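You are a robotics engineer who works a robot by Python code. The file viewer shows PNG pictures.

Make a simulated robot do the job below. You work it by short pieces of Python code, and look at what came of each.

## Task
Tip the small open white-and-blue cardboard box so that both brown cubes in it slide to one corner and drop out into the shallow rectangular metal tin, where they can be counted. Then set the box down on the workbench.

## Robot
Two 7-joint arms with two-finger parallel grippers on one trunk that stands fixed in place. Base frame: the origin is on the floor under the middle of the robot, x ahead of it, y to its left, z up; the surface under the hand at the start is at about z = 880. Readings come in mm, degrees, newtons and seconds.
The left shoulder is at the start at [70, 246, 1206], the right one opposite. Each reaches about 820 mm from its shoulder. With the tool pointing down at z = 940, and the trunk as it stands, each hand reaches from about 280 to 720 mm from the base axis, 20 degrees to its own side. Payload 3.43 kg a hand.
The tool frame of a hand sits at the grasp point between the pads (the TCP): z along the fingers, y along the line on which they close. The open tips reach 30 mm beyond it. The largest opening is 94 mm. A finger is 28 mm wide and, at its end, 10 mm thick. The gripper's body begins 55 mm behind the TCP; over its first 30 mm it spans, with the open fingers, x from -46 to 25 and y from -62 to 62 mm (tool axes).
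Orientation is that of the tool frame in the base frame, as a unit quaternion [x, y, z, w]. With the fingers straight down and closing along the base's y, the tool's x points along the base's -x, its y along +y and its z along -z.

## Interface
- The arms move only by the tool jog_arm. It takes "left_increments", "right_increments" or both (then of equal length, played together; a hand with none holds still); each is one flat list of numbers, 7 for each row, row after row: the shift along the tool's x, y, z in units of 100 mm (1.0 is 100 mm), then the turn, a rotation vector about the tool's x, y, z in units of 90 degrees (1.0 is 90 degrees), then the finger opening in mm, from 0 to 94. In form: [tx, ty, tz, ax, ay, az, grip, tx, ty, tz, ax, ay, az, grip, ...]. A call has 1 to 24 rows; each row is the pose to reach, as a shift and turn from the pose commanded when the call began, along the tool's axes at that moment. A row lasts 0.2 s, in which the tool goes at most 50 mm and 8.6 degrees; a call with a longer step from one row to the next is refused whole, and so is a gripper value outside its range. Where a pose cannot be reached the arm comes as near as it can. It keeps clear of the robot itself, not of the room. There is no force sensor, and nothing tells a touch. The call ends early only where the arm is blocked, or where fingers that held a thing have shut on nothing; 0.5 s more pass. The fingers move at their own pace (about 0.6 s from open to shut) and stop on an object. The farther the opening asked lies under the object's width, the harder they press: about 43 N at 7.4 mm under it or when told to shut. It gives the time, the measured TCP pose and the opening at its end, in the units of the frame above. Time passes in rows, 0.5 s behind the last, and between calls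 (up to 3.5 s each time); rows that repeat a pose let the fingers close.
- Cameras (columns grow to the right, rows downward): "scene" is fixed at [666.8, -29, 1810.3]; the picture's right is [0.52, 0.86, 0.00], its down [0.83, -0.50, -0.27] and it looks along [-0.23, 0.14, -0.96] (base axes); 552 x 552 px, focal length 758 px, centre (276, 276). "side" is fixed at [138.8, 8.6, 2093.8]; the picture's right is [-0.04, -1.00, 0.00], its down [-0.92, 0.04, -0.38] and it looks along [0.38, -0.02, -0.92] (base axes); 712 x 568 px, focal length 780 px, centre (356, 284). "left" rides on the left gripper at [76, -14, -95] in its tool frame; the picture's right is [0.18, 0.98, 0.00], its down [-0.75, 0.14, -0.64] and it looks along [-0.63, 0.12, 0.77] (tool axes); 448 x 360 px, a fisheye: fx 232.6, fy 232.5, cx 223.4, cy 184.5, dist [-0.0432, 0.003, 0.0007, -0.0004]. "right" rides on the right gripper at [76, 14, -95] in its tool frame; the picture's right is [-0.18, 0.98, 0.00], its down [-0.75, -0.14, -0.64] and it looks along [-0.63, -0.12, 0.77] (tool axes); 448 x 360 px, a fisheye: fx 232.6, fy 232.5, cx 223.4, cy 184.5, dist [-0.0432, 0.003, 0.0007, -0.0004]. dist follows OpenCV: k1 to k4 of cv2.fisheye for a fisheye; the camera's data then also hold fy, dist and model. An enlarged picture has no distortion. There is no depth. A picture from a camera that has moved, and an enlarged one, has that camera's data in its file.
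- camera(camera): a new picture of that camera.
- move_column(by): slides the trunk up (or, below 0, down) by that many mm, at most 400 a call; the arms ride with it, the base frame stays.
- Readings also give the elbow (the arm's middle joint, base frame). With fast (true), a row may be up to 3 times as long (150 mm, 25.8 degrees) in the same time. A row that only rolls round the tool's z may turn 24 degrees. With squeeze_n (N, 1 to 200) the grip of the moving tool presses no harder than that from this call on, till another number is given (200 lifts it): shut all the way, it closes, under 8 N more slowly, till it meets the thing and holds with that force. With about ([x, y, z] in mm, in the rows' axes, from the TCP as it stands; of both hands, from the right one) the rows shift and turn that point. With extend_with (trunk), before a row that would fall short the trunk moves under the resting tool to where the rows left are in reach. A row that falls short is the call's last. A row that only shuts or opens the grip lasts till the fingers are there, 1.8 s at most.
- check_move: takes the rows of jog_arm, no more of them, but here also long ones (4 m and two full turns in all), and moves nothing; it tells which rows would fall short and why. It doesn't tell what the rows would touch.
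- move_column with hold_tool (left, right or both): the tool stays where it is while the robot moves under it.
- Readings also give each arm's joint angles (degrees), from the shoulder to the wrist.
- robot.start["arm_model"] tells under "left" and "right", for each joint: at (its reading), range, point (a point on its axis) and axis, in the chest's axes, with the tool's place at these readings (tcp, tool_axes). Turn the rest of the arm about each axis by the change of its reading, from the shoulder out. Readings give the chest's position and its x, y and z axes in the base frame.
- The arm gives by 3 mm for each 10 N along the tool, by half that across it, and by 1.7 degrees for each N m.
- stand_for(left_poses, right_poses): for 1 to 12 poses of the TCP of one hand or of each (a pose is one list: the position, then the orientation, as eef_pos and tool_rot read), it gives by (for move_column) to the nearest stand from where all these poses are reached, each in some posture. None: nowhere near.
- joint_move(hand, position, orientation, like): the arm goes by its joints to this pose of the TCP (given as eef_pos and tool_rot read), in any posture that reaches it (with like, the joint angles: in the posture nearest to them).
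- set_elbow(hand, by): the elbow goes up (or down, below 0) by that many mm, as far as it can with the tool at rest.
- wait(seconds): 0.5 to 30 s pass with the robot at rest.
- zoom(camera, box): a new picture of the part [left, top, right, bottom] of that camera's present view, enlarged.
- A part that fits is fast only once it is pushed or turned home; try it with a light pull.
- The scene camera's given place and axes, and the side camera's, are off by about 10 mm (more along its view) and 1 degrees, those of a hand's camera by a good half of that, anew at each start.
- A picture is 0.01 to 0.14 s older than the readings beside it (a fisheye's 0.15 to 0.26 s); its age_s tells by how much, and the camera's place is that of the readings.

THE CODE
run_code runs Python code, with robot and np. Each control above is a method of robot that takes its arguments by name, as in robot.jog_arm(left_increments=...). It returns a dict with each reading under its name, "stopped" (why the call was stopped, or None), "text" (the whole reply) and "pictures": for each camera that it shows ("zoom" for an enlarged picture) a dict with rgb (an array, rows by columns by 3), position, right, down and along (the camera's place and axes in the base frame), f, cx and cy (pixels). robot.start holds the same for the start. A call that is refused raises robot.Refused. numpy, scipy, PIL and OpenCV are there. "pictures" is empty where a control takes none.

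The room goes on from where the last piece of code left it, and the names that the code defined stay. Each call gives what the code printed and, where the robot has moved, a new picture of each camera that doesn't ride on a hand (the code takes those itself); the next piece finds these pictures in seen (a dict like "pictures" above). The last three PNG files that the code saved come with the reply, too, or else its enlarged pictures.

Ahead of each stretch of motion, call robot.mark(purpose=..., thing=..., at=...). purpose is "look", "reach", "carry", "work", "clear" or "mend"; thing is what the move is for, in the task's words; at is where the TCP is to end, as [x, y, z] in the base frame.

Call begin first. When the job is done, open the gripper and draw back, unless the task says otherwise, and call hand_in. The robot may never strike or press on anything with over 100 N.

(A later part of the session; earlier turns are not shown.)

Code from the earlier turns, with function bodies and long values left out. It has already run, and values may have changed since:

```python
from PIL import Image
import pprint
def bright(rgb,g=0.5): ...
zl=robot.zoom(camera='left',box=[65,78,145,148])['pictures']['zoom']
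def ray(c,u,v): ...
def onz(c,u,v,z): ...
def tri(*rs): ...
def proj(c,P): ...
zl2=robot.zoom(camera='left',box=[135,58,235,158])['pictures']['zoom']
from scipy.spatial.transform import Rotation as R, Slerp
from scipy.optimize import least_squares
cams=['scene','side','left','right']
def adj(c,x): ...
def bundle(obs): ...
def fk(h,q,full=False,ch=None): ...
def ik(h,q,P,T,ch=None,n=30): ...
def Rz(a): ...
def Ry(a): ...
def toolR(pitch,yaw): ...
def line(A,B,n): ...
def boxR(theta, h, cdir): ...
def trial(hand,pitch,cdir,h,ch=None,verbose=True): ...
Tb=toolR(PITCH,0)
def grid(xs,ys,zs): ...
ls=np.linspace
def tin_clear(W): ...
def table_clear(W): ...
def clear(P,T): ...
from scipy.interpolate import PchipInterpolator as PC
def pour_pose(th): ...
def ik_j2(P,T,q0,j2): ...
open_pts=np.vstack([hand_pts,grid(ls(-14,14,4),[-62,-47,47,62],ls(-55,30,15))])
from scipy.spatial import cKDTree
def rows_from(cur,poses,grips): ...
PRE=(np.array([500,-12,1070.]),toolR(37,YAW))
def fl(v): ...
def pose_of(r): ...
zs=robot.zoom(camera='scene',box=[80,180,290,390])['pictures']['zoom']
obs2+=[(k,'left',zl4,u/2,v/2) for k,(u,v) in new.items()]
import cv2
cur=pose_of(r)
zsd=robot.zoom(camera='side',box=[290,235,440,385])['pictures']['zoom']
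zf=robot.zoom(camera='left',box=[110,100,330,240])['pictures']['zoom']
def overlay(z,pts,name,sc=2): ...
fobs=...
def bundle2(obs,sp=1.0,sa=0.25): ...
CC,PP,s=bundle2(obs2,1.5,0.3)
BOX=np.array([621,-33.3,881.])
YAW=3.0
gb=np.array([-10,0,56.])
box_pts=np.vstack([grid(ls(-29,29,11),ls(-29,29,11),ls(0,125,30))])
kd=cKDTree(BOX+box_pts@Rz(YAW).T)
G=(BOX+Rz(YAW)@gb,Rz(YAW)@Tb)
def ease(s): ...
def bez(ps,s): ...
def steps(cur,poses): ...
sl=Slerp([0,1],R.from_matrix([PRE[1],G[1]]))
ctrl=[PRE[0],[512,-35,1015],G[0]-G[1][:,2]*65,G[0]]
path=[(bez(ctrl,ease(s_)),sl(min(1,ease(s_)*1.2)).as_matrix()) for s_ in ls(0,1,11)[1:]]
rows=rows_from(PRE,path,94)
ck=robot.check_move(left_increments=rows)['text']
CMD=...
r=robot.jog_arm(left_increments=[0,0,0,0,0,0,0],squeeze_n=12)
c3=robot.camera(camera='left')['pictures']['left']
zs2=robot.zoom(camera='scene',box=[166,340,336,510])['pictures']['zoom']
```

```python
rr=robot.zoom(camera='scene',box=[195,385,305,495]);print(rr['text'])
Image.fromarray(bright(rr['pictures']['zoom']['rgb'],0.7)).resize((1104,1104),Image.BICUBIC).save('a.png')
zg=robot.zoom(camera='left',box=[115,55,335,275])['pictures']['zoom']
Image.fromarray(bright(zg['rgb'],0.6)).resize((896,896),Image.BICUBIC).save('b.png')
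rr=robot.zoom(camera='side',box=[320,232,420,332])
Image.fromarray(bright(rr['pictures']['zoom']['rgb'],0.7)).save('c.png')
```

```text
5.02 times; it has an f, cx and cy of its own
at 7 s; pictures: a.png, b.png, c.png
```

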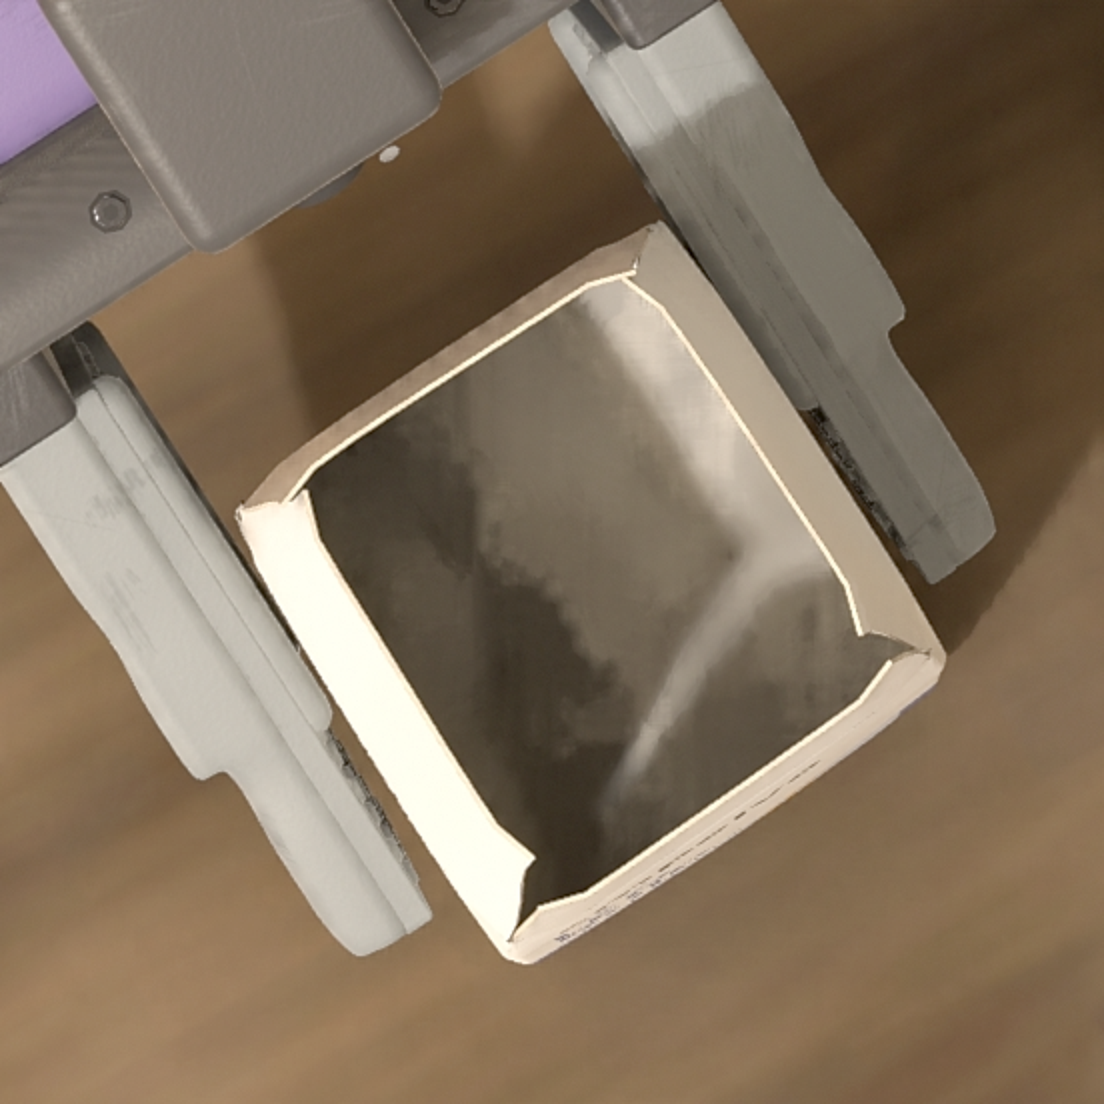

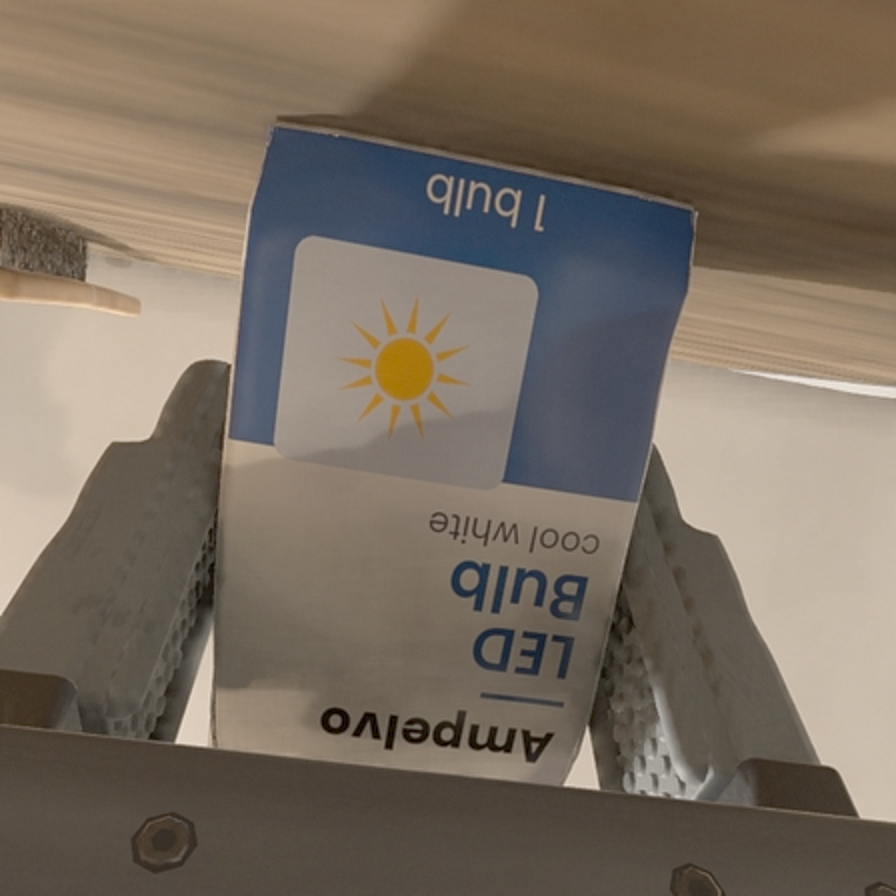

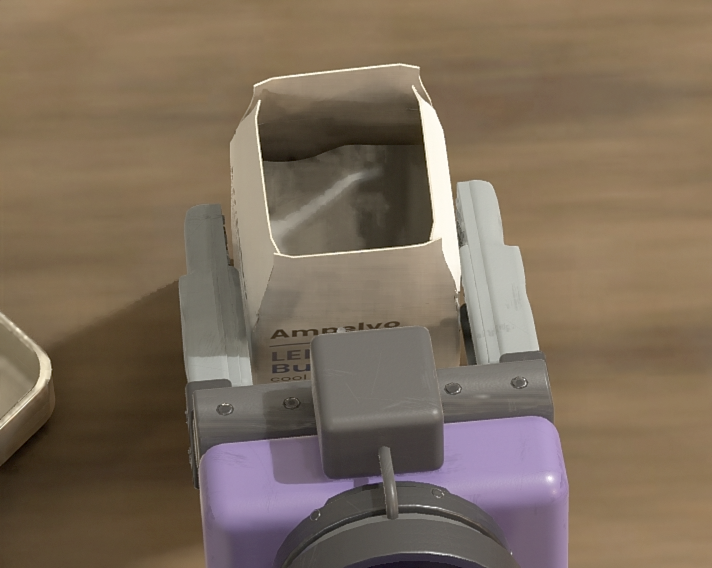

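```python
HF=-122
lipb=Rz(-45)@np.array([33,0,124.])
hfun=PC([0,30,60,85,105,180],[YAW-45,-56,-90,-115,HF,HF])
lipz=PC([70,80,90,100,110,120,135,150,170],[972,953,939,928,920,915,912,914,920])
lipd=PC([70,120,170],[33,27,15])
LIFT=(G[0]+[0,0,55],G[1])
robot.mark(purpose='carry',thing='small open white-and-blue cardboard box',at=fl(pour_pose(70)[0].round()))
path=[(G[0]+np.array([0,0,55])*ease(s_),G[1]) for s_ in ls(0,1,6)[1:]]
r=robot.jog_arm(left_increments=rows_from(CMD,path,0));print(r['text']);CMD=path[-1]
zg2=robot.zoom(camera='left',box=[115,55,335,275])['pictures']['zoom']
Image.fromarray(bright(zg2['rgb'],0.6)).resize((896,896),Image.BICUBIC).save('b.png')
```

```text
time_s: 8.9
left_eef_pos: [610.9, -34.3, 991.7]
left_tool_rot: [-0.02, 0.844, 0.013, 0.536]
left_opening: 65.6
left_joint angles: [91.9, 7.3, 66.5, 89.1, -129.9, -89.5, 135.3]
left_elbow: [358.9, 255.7, 1203.0]
right_eef_pos: [553.4, -194.7, 1242.6]
right_tool_rot: [0.0, 1.0, 0.001, 0.0]
right_opening: 94.0
right_joint angles: [147.4, 17.8, 33.3, 73.3, 116.5, 104.2, 171.7]
right_elbow: [241.6, -317.0, 1429.4]
left joints allow a turn about the tool's z of: [210.0, -70.0]
trunk travel left (down, up): [-786.0, 54.0]
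chest position: [0.1, -0.1, 1205.8]
chest axes: [[1.0, 0.0, -0.0001], [0.0, 1.0, 0.0001], [0.0001, -0.0001, 1.0]]
at 9 s; pictures: scene, side, b.png
```

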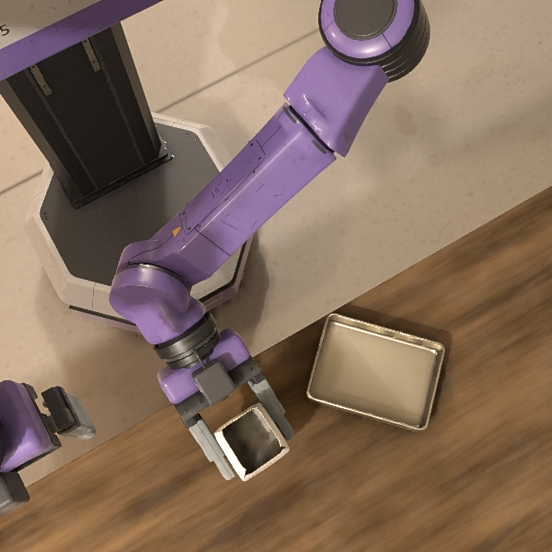

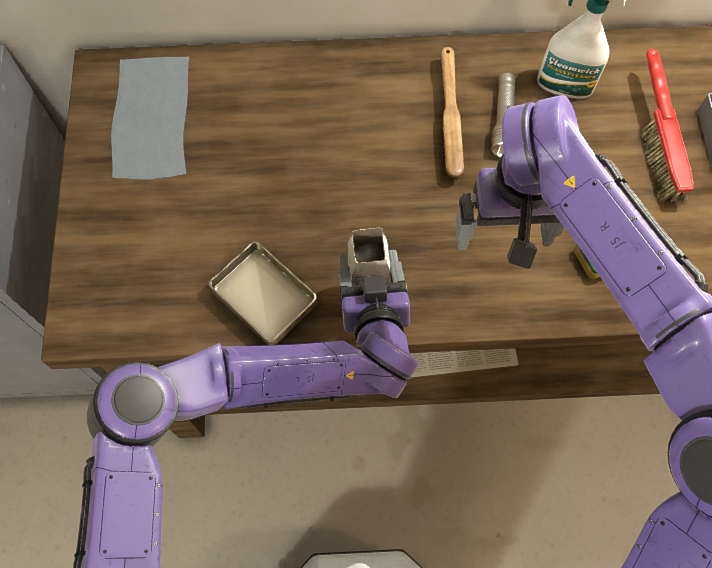

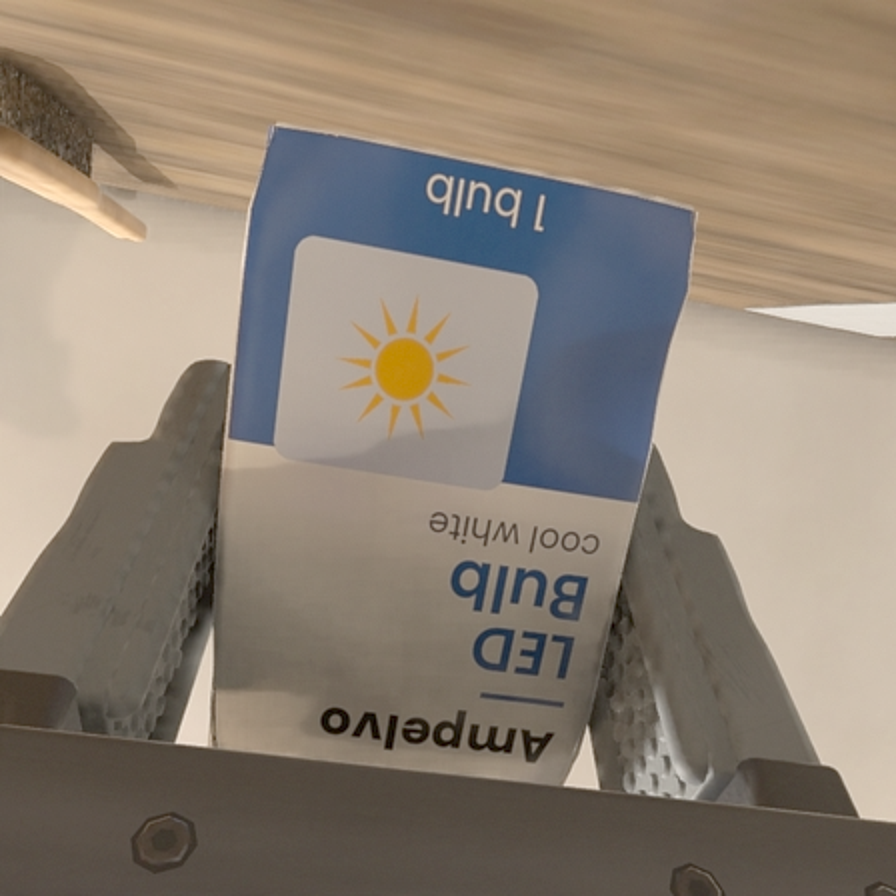

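```python
hand_pts=np.vstack([grid(ls(-27,27,10),ls(-62,62,22),ls(-112,-55,10)),grid(ls(-47,-25,5),ls(-18,18,6),ls(-95,-55,8)),grid(ls(-14,14,4),[-53,-33,33,53],ls(-55,5,11)),grid(ls(-14,14,4),[-44,-33,33,44],ls(5,30,6)),grid(ls(60,105,6),ls(-32,4,5),ls(-130,-84,6)),
   np.array([[55*np.cos(a),55*np.sin(a),z] for a in ls(0,6.28,30) for z in ls(-230,-110,14)])])
box_pts=grid(ls(-32,32,11),ls(-32,32,11),ls(0,125,30))
E=pour_pose(75)
ctrl=[CMD[0],CMD[0]+[5,70,18],E[0]+[-10,-50,22],E[0]]
path=[]
for s_ in ls(0,1,19)[1:]:
    th=75*ease(s_)
    path.append((bez(ctrl,ease(s_)),boxR(th,float(hfun(th)),-45)@Tb))
print(steps(CMD,path))
q=np.array(r['left_joint angles'])
for P,T in path:
    q,e=ik('left',q,P,T);print(P.round(),clear(P,T),q.round())
for th in range(80,171,10):
    P,T=pour_pose(th);q,e=ik('left',q,P,T);print(th,P.round(),clear(P,T),q.round())
print(robot.check_move(left_increments=rows_from(CMD,path+[pour_pose(t) for t in (90,110,130,150,165)],0))['text'])
```

```text
[(2.0, 0.7), (5.8, 1.9), (9.6, 3.1), (13.4, 4.1), (17.3, 5.1), (20.8, 6.0), (23.8, 6.7), (25.9, 7.3), (26.8, 8.4), (26.4, 9.6), (24.8, 9.9), (22.2, 9.3), (18.8, 8.0), (15.0, 7.1), (11.3, 6.0), (7.7, 4.5), (4.5, 2.8), (1.5, 1.0)]
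[611. -32. 992.] [66. 60. 48. 54.] [  92.    8.   66.   89. -129.  -89.  135.]
[612. -26. 994.] [65. 63. 43. 53.] [  93.    9.   67.   90. -128.  -89.  132.]
[612. -17. 996.] [64. 69. 37. 53.] [  94.   10.   67.   91. -126.  -87.  128.]
[614.  -4. 998.] [65. 76. 34. 52.] [  96.   12.   66.   92. -123.  -85.  123.]
[ 616.   13. 1000.] [66. 82. 35. 51.] [  97.   15.   66.   94. -120.  -83.  115.]
[ 619.   34. 1001.] [67. 80. 32. 49.] [  99.   18.   65.   95. -117.  -80.  107.]
[ 622.   57. 1003.] [55. 78. 24. 48.] [ 101.   22.   65.   96. -113.  -77.   96.]
[ 626.   83. 1003.] [45. 75. 15. 46.] [ 103.   25.   64.   96. -110.  -74.   85.]
[ 630.  109. 1002.] [43. 72. 23. 44.] [ 104.   29.   62.   97. -107.  -71.   72.]
[ 635.  135. 1001.] [50. 69. 37. 43.] [ 105.   32.   61.   97. -106.  -67.   57.]
[639. 160. 999.] [55. 66. 25. 41.] [ 106.   35.   60.   97. -105.  -64.   42.]
[643. 181. 997.] [43. 62. 12. 40.] [ 107.   38.   59.   96. -105.  -61.   29.]
[646. 200. 994.] [31. 59. 12. 39.] [ 107.   40.   57.   96. -105.  -59.   20.]
[649. 214. 990.] [25. 56. 19. 38.] [ 107.   41.   56.   96. -107.  -57.   12.]
[651. 225. 988.] [23. 53. 22. 37.] [ 107.   42.   55.   96. -109.  -55.    5.]
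[652. 232. 985.] [20. 51. 23. 36.] [ 107.   43.   54.   96. -111.  -54.    1.]
[653. 236. 984.] [18. 49. 22. 36.] [ 107.   44.   54.   96. -112.  -53.   -1.]
[653. 238. 983.] [18. 48. 22. 36.] [ 107.   44.   54.   96. -113.  -52.   -2.]
80 [658. 234. 981.] [16. 45. 19. 37.] [ 107.   43.   53.   96. -117.  -52.   -5.]
90 [662. 225. 979.] [19. 43. 14. 45.] [ 107.   40.   51.   96. -126.  -54.   -5.]
100 [662. 215. 979.] [20. 44. 10. 34.] [ 106.   38.   50.   98. -134.  -59.   -3.]
110 [656. 206. 981.] [22. 48. 10. 26.] [ 104.   35.   49.   99. -139.  -70.    2.]
120 [649. 195. 984.] [26. 54. 13. 22.] [ 103.   31.   48.  100. -141.  -81.    6.]
130 [642. 182. 987.] [32. 61. 19. 20.] [ 101.   27.   47.  100. -142.  -93.    9.]
140 [634. 169. 990.] [33. 61. 21. 22.] [  98.   24.   47.   99. -142. -104.   10.]
150 [625. 156. 993.] [20. 51. 18. 25.] [  95.   20.   46.   97. -142. -115.   11.]
160 [616. 142. 994.] [11. 38. 15. 29.] [  92.   17.   45.   94. -143. -124.   11.]
170 [608. 128. 994.] [ 5. 24. 13. 35.] [  89.   14.   44.   90. -144. -133.   11.]
every row is in reach
at 9 s; pictures: scene, side
```

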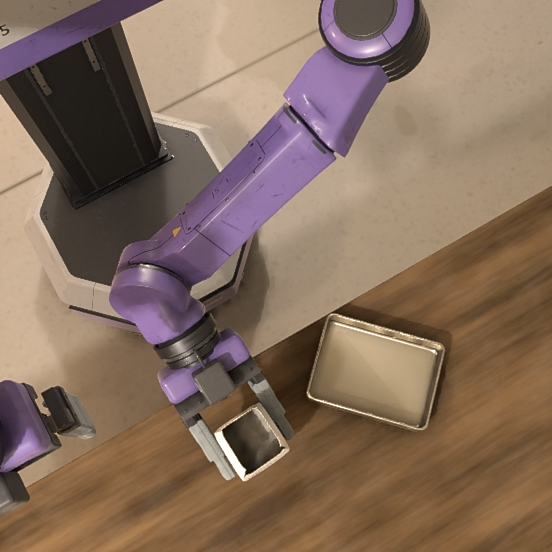

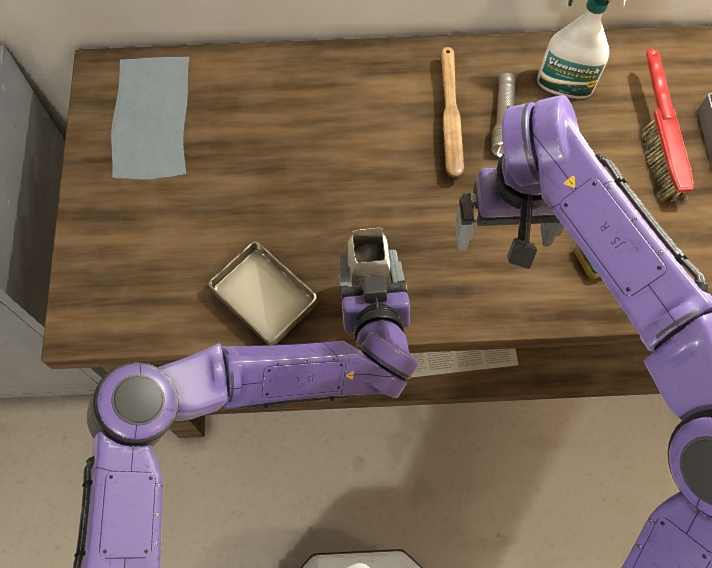

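```python
ctrl=[CMD[0],CMD[0]+[5,70,32],E[0]+[-10,-50,36],E[0]]
path=[]
for s_ in ls(0,1,23)[1:]:
    th=75*ease(s_)
    path.append((bez(ctrl,ease(s_)),boxR(th,float(hfun(th)),-45)@Tb))
print(np.max(steps(CMD,path),0),np.min([clear(*p) for p in path],0))
robot.mark(purpose='carry',thing='small open white-and-blue cardboard box',at=fl(E[0].round()))
r=robot.jog_arm(left_increments=rows_from(CMD,path,0));print(r['text']);CMD=path[-1]
print(CMD[0],R.from_matrix(CMD[1]).as_quat())
def looks():
    global za,zb,cc
    cc=robot.camera(camera='left')['pictures']['left']
    Image.fromarray(bright(cc['rgb'],0.75)).resize((896,720),Image.BICUBIC).save('a.png')
    za=robot.zoom(camera='scene',box=[275,250,515,490])['pictures']['zoom'];Image.fromarray(bright(za['rgb'],0.8)).save('b.png')
    zb=robot.zoom(camera='side',box=[150,200,350,360])['pictures']['zoom'];Image.fromarray(bright(zb['rgb'],0.8)).save('c.png')
looks()
```

```text
[21.9  8.1] [18. 48. 16. 36.]
time_s: 13.6
left_eef_pos: [653.3, 238.1, 981.9]
left_tool_rot: [0.661, 0.654, 0.278, 0.243]
left_opening: 65.6
left_joint angles: [107.2, 43.9, 54.0, 96.3, -113.1, -52.6, -1.9]
left_elbow: [289.1, 430.8, 1257.9]
right_eef_pos: [553.5, -194.6, 1242.4]
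right_tool_rot: [0.0, 1.0, 0.001, 0.0]
right_opening: 94.0
right_joint angles: [147.4, 17.8, 33.3, 73.3, 116.5, 104.2, 171.7]
right_elbow: [241.6, -317.0, 1429.4]
left joints allow a turn about the tool's z of: [250.0, -180.0]
trunk travel left (down, up): [-786.0, 54.0]
chest position: [0.2, -0.0, 1205.8]
chest axes: [[1.0, 0.0, -0.0003], [0.0, 1.0, 0.0], [0.0003, 0.0, 1.0]]
[653.17 237.52 982.93] [0.66 0.65 0.28 0.24]
at 14 s; pictures: scene, side, a.png, b.png, c.png
```

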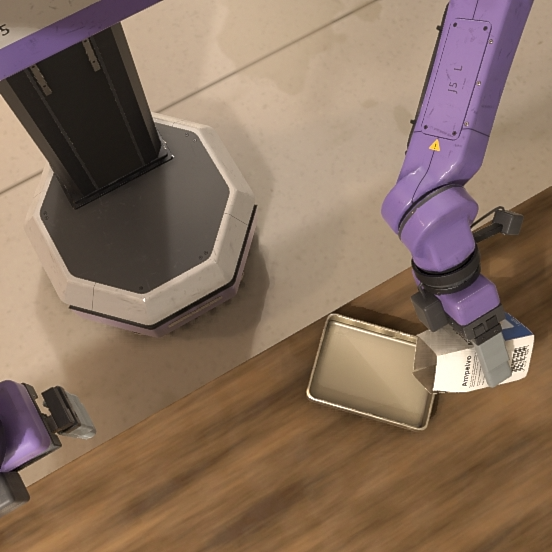

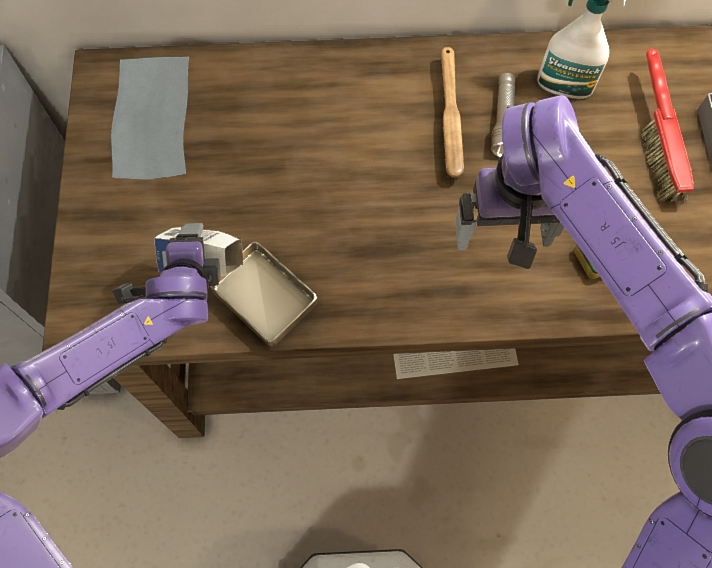

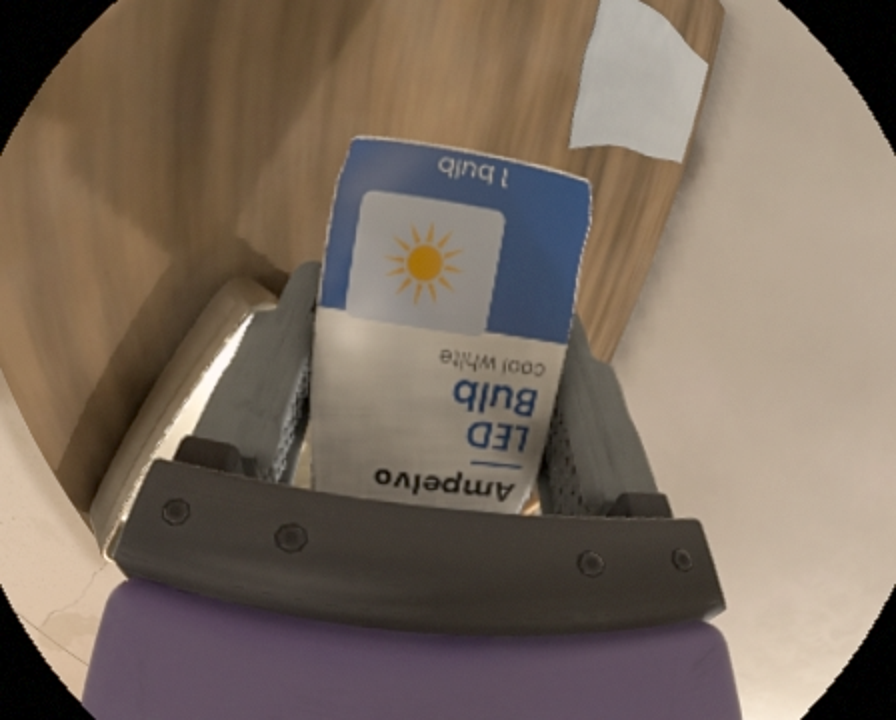

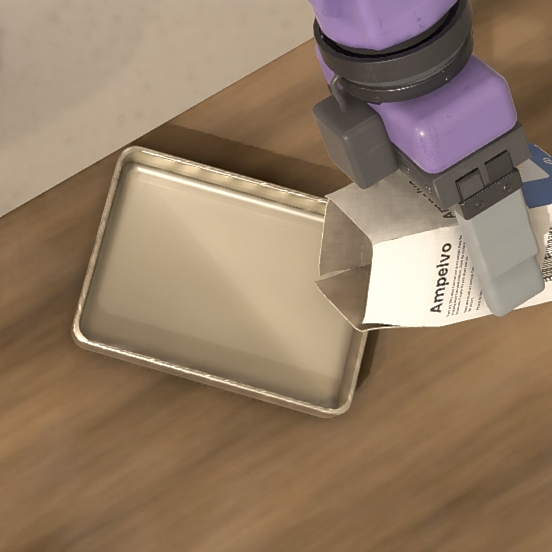

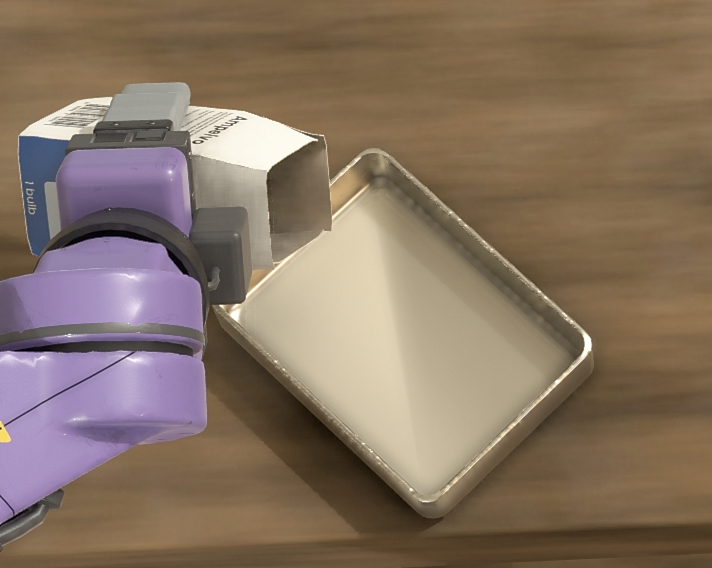

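```python
print(tri(ray(adj(za,CC['scene']),316,281),ray(adj(zb,CC['side']),331,230)))
print(CMD[0]+CMD[1]@Tb.T@(lipb-gb))
for n,a,b in (('top',(373,243),(268,175)),('nr',(326,197),(271,265)),('fl',(360,331),(324,135))):
    print(n,tri(ray(adj(za,CC['scene']),*a),ray(adj(zb,CC['side']),*b)))
for p in ([-23,23,124],[-23,-22,124],[27,23,124],[27,-22,124]):print(CMD[0]+CMD[1]@Tb.T@(np.array(p)-gb))
```

```text
(array([645.8, 160.6, 960.4]), [0.2, 0.2])
[637.81 162.7  961.83]
top (array([ 646.6,  180.3, 1018.5]), [0.3, 0.3])
nr (array([615.5, 181.3, 993.2]), [0.8, 0.8])
fl (array([677.7, 159.3, 990.9]), [0.5, 0.5])
[ 642.74  178.92 1025.12]
[609.9  180.3  994.39]
[673.91 159.88 990.97]
[641.07 161.26 960.24]
at 14 s; pictures: none, as the robot has not moved
```

```python
def pp(th):
    P,T=pour_pose(th);return P+np.array([-5,1,1.])*np.clip((th-75)/20,0,1),T
ths=[77,81,86,91,95.5,99.5,102.5]+list(ls(105,135,16))+[136]
path=[pp(t) for t in ths]
print(len(path),np.max(steps(CMD,path),0),np.min([clear(*p) for p in path],0))
robot.mark(purpose='work',thing='tip the cardboard box so both brown cubes drop into the metal tin',at=fl(path[-1][0].round()))
r=robot.jog_arm(left_increments=rows_from(CMD,path,0));print(r['text']);CMD=path[-1]
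print(CMD[0],R.from_matrix(CMD[1]).as_quat())
looks()
```

```text
24 [4.3 5.9] [16. 43. 11. 21.]
time_s: 18.9
left_eef_pos: [631.5, 174.7, 989.8]
left_tool_rot: [0.692, 0.302, 0.652, 0.068]
left_opening: 65.6
left_joint angles: [98.3, 27.0, 48.6, 100.9, -142.4, -100.9, 8.6]
left_elbow: [340.3, 357.6, 1224.1]
right_eef_pos: [553.5, -194.4, 1242.4]
right_tool_rot: [0.0, 1.0, 0.0, 0.0]
right_opening: 94.0
right_joint angles: [147.4, 17.7, 33.3, 73.0, 116.4, 104.6, 171.4]
right_elbow: [241.1, -318.6, 1426.3]
left joints allow a turn about the tool's z of: [210.0, -180.0]
trunk travel left (down, up): [-786.0, 54.0]
chest position: [0.6, 0.3, 1203.7]
chest axes: [[1.0, 0.0, -0.0003], [0.0, 1.0, -0.0001], [0.0003, 0.0001, 1.0]]
[631.96 175.68 989.77] [0.69 0.3  0.65 0.07]
at 19 s; pictures: scene, side, a.png, b.png, c.png
```

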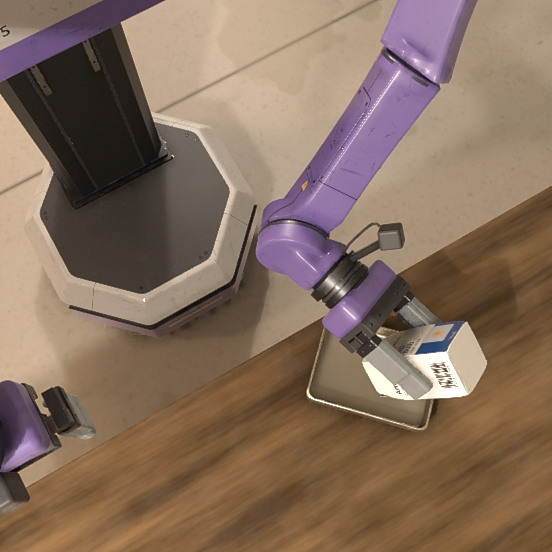

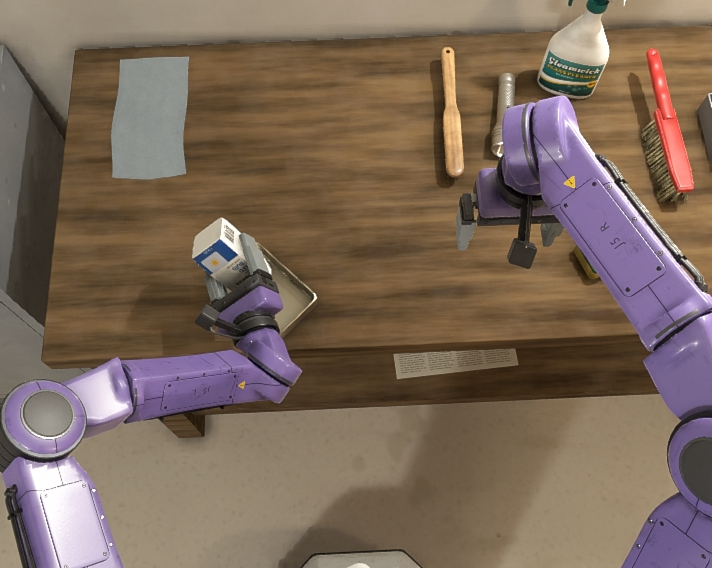

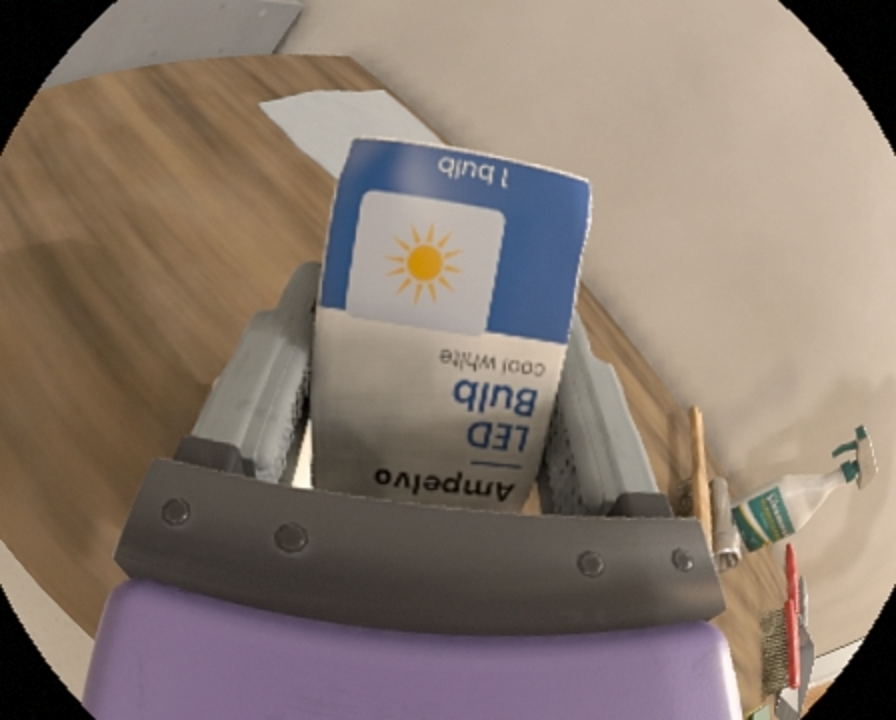

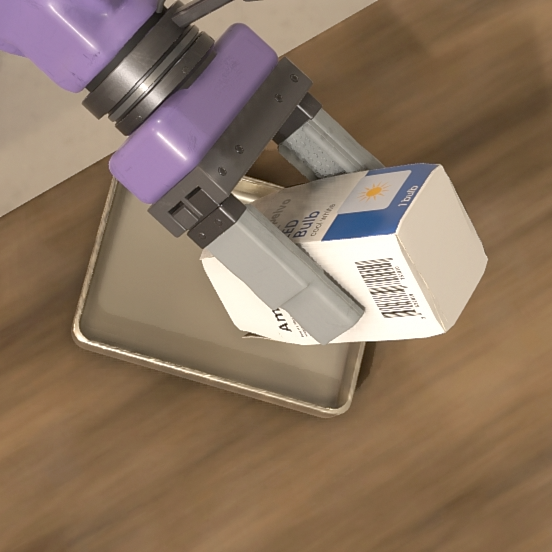

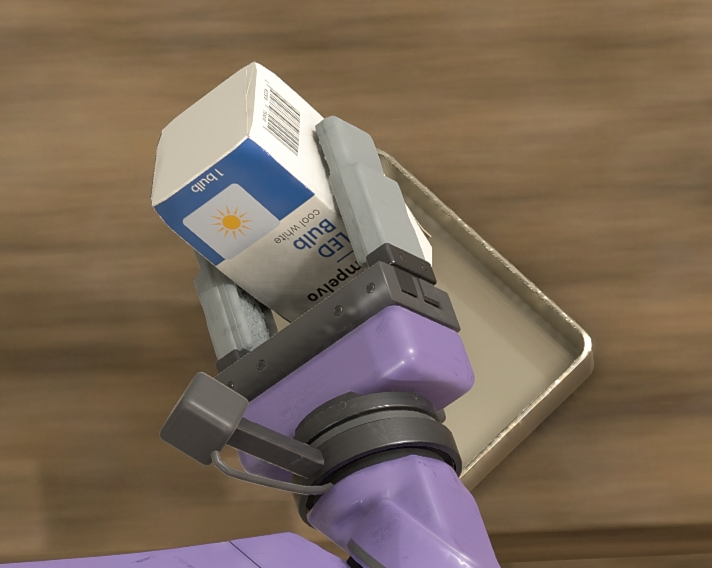

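```python
def lookR(name='a.png'):
    global zR
    zR=robot.zoom(camera='right',box=[335,45,430,140])['pictures']['zoom']
    Image.fromarray(bright(zR['rgb'],0.7)).resize((896,896),Image.BICUBIC).save(name)
lookR()
```

```text
at 19 s; pictures: a.png
```

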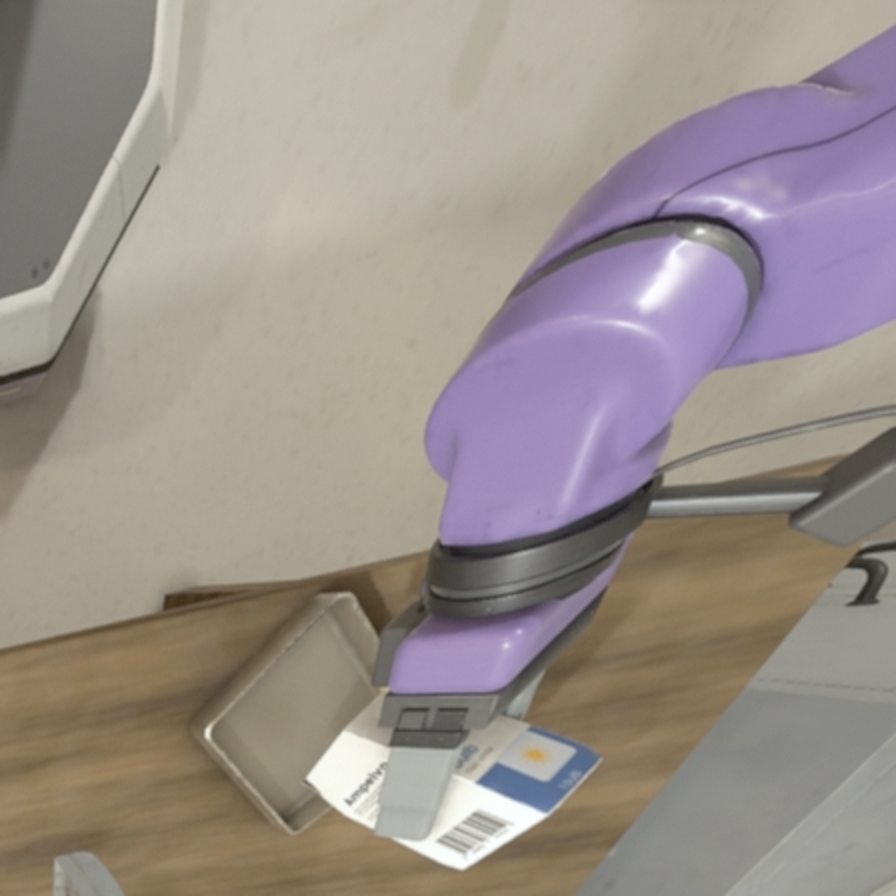

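```python
def pp(th):
    P,T=pour_pose(th);return P+np.array([-5,1,1.])*np.clip((th-75)/20,0,1)+np.array([0,0,4.])*np.clip((th-136)/24,0,2),T
ths=list(ls(137.5,159,12))+[160]
path=[pp(t) for t in ths]
print(len(path),np.max(steps(CMD,path),0),np.min([clear(*p) for p in path],0))
robot.mark(purpose='work',thing='tip the cardboard box so both brown cubes drop into the metal tin',at=fl(path[-1][0].round()))
r=robot.jog_arm(left_increments=rows_from(CMD,path,0));print(r['text']);CMD=path[-1]
print(CMD[0],R.from_matrix(CMD[1]).as_quat())
looks();lookR()
```

```text
13 [3.3 2. ] [17. 44. 20. 22.]
time_s: 21.9
left_eef_pos: [611.7, 141.6, 1000.0]
left_tool_rot: [0.618, 0.173, 0.767, -0.021]
left_opening: 65.6
left_joint angles: [92.2, 18.8, 46.4, 96.1, -143.2, -125.1, 10.0]
left_elbow: [353.1, 318.3, 1196.2]
right_eef_pos: [553.5, -194.5, 1242.4]
right_tool_rot: [0.0, 1.0, 0.0, 0.0]
right_opening: 94.0
right_joint angles: [147.4, 17.7, 33.3, 73.0, 116.4, 104.6, 171.4]
right_elbow: [241.1, -318.6, 1426.3]
left joints allow a turn about the tool's z of: [210.0, -180.0]
trunk travel left (down, up): [-786.0, 54.0]
chest position: [0.5, 0.2, 1203.7]
chest axes: [[1.0, 0.0, -0.0002], [0.0, 1.0, -0.0001], [0.0002, 0.0001, 1.0]]
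[611.37 142.73 999.07] [ 0.62  0.17  0.77 -0.02]
at 22 s; pictures: scene, side, b.png, c.png, a.png
```

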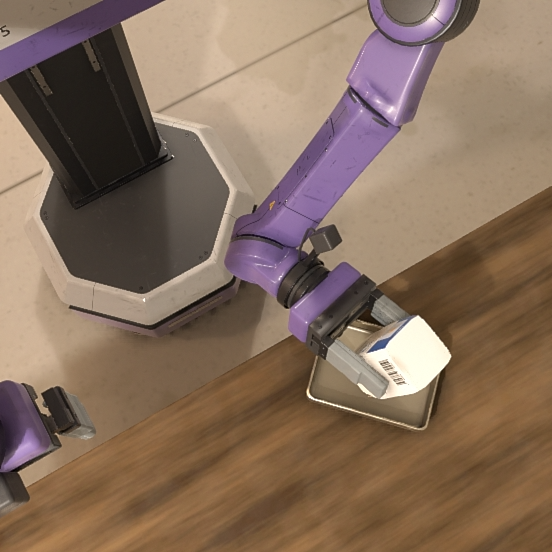

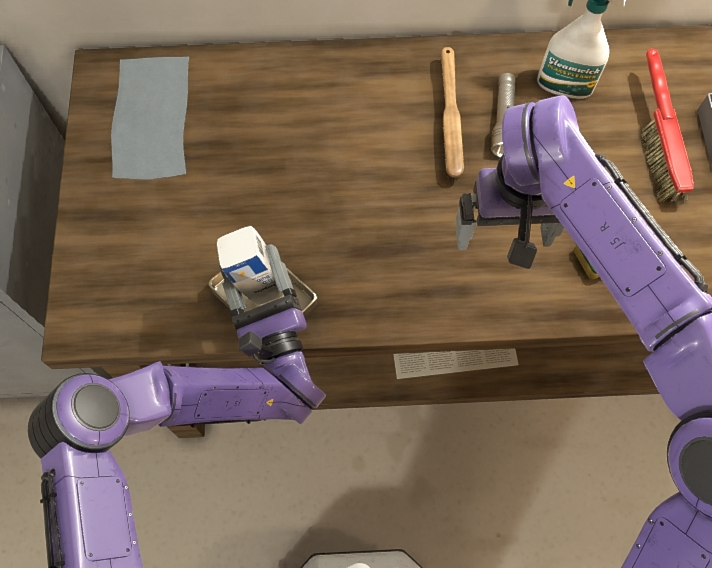

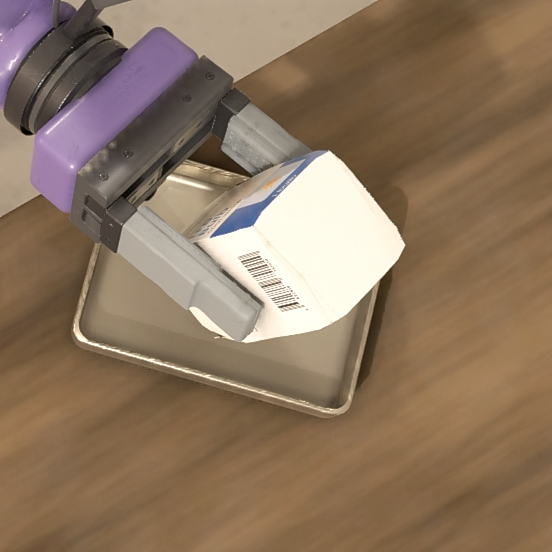

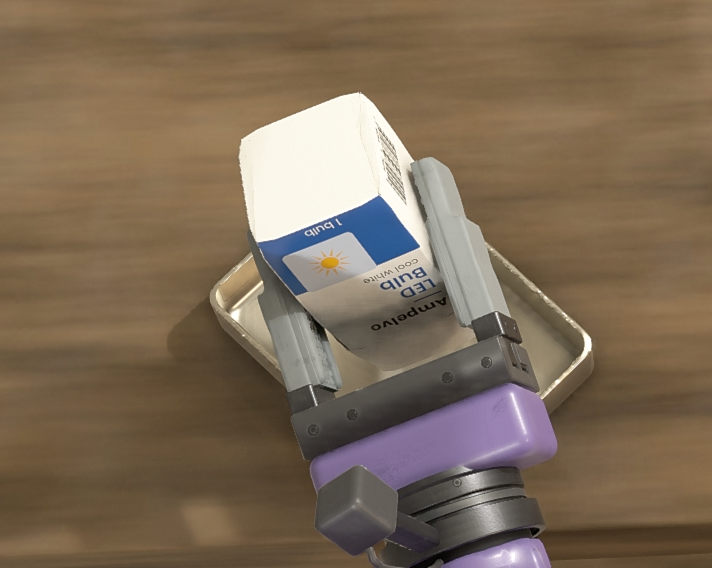

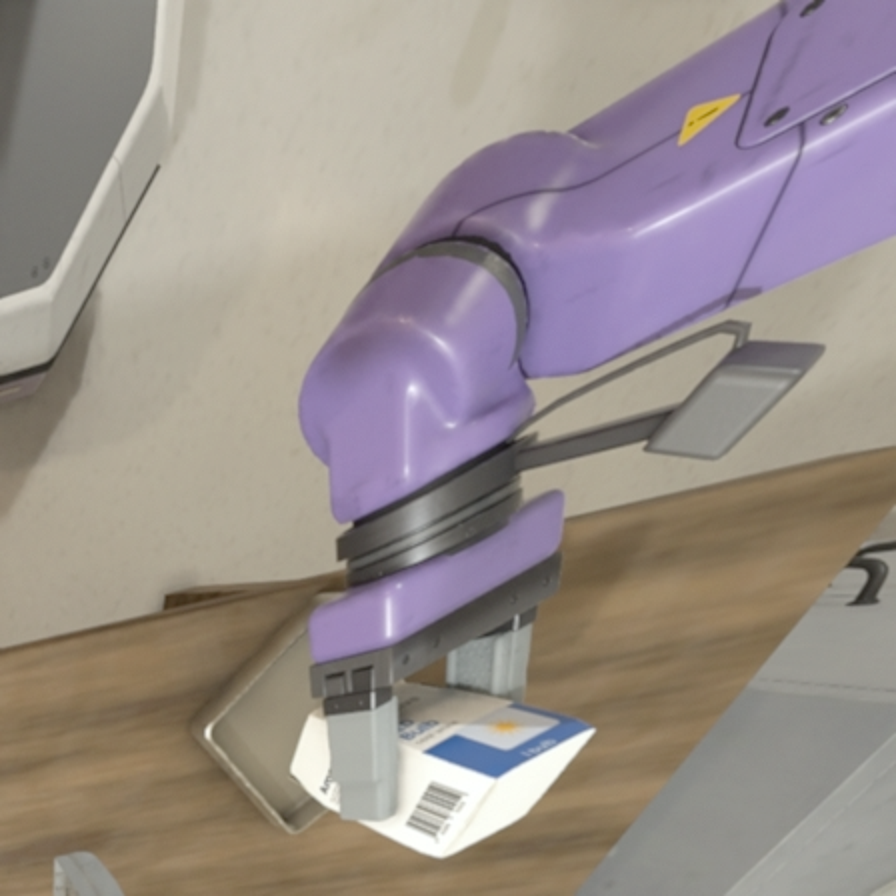

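```python
def ortho(c,z=890,sc=3):
    xs=ls(720,520,200*sc);ys=ls(235,35,200*sc)
    X,Y=np.meshgrid(xs,ys,indexing='ij')
    d=np.stack([X,Y,np.full_like(X,z)],-1)-c['position']
    w=d@c['along'];u=c['cx']+c['f']*(d@c['right'])/w;v=c['cy']+c['f']*(d@c['down'])/w
    im=cv2.remap(bright(c['rgb'],0.75),u.astype(np.float32),v.astype(np.float32),cv2.INTER_LINEAR)
    L=CMD[0]+CMD[1]@Tb.T@(np.array([29,-22,124])-gb)
    cv2.circle(im,(int((235-L[1])*sc),int((720-L[0])*sc)),5,(255,0,0),-1)
    return im
zh=robot.zoom(camera='left',box=[100,120,340,300])['pictures']['zoom']
Image.fromarray(np.vstack([np.hstack([ortho(adj(za,CC['scene'])),ortho(adj(zb,CC['side']))]),np.hstack([ortho(adj(zR,CC['right'])),ortho(adj(zh,CC['left']))])])).save('a.png')
Image.fromarray(bright(cc['rgb'],0.75)).resize((896,720),Image.BICUBIC).save('b.png')
```

```text
at 22 s; pictures: a.png, b.png
```

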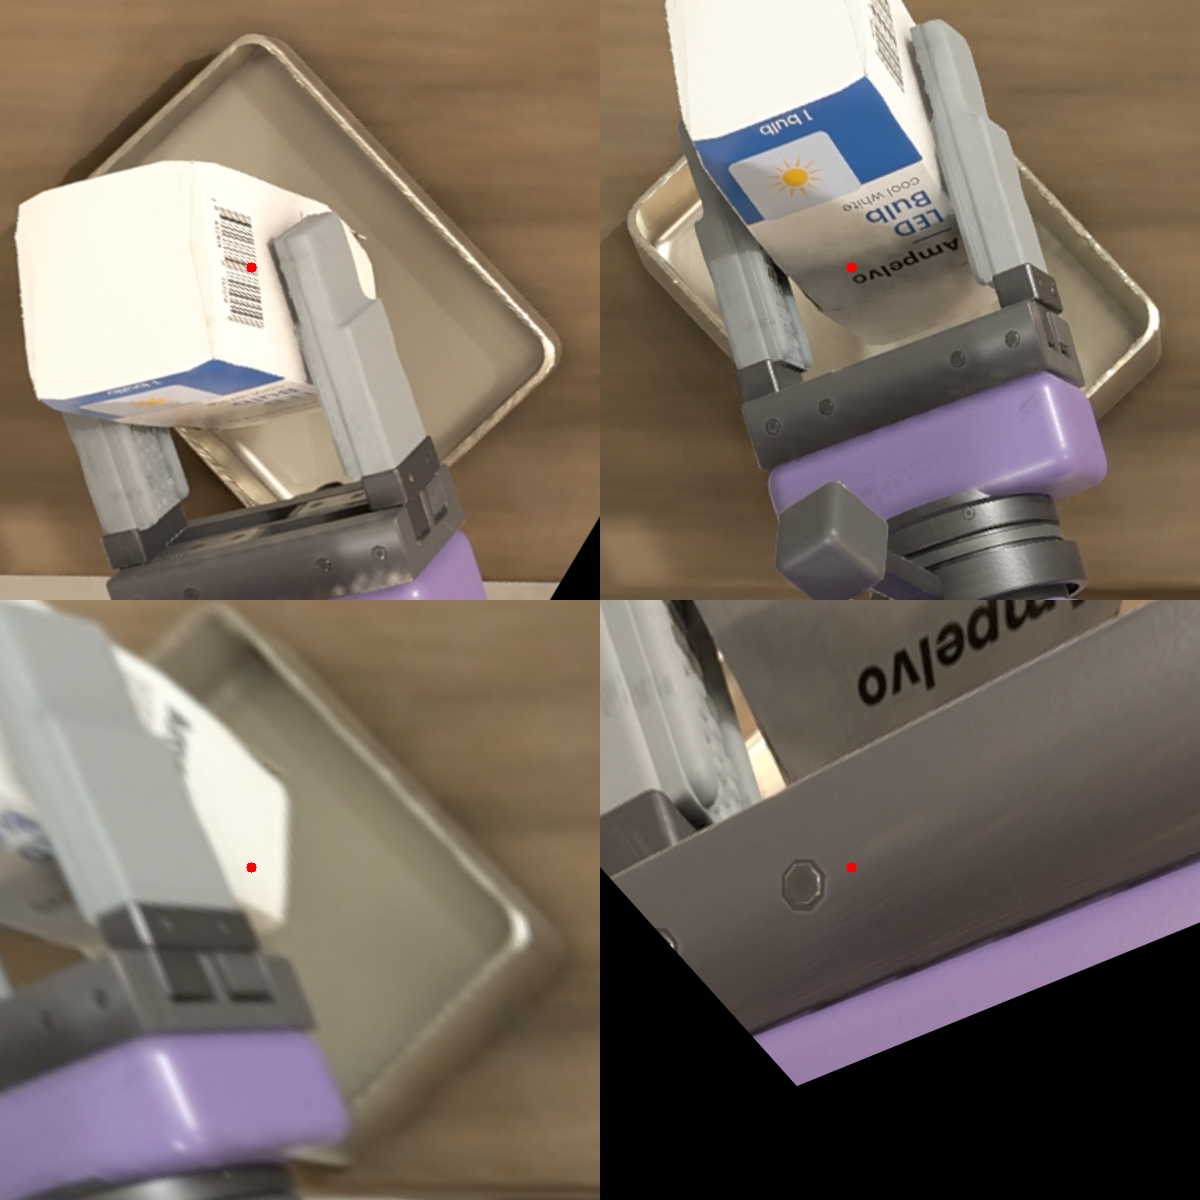

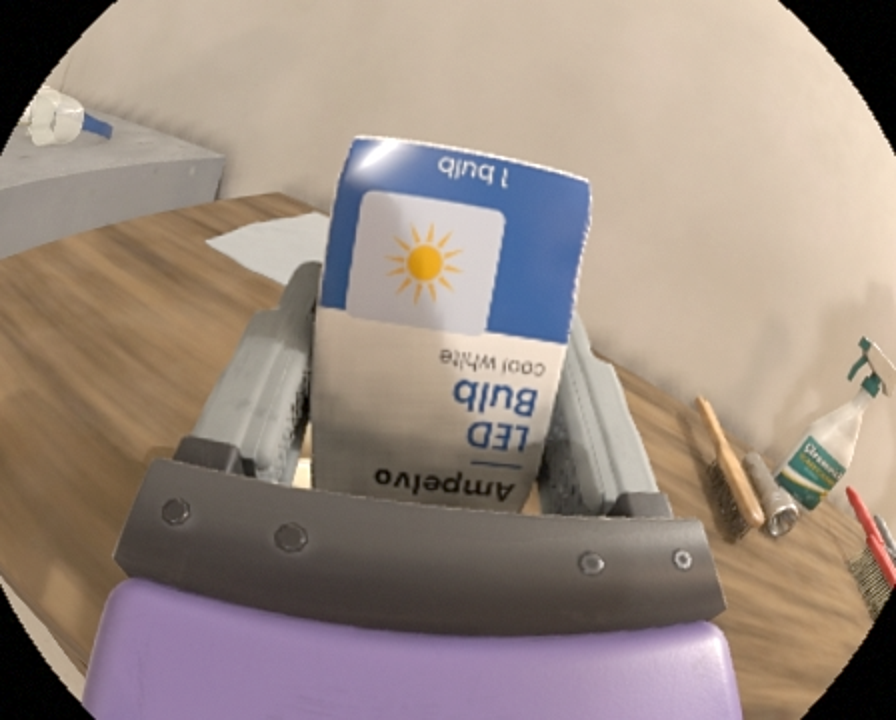

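```python
z=robot.zoom(camera='right',box=[345,60,405,120])['pictures']['zoom'];Image.fromarray(bright(z['rgb'],0.8)).resize((896,896),Image.BICUBIC).save('a.png')
z=robot.zoom(camera='scene',box=[315,315,410,410])['pictures']['zoom'];Image.fromarray(bright(z['rgb'],0.8)).resize((896,896),Image.BICUBIC).save('b.png')
z=robot.zoom(camera='side',box=[205,245,325,340])['pictures']['zoom'];Image.fromarray(bright(z['rgb'],0.8)).save('c.png')
```

```text
at 22 s; pictures: a.png, b.png, c.png
```

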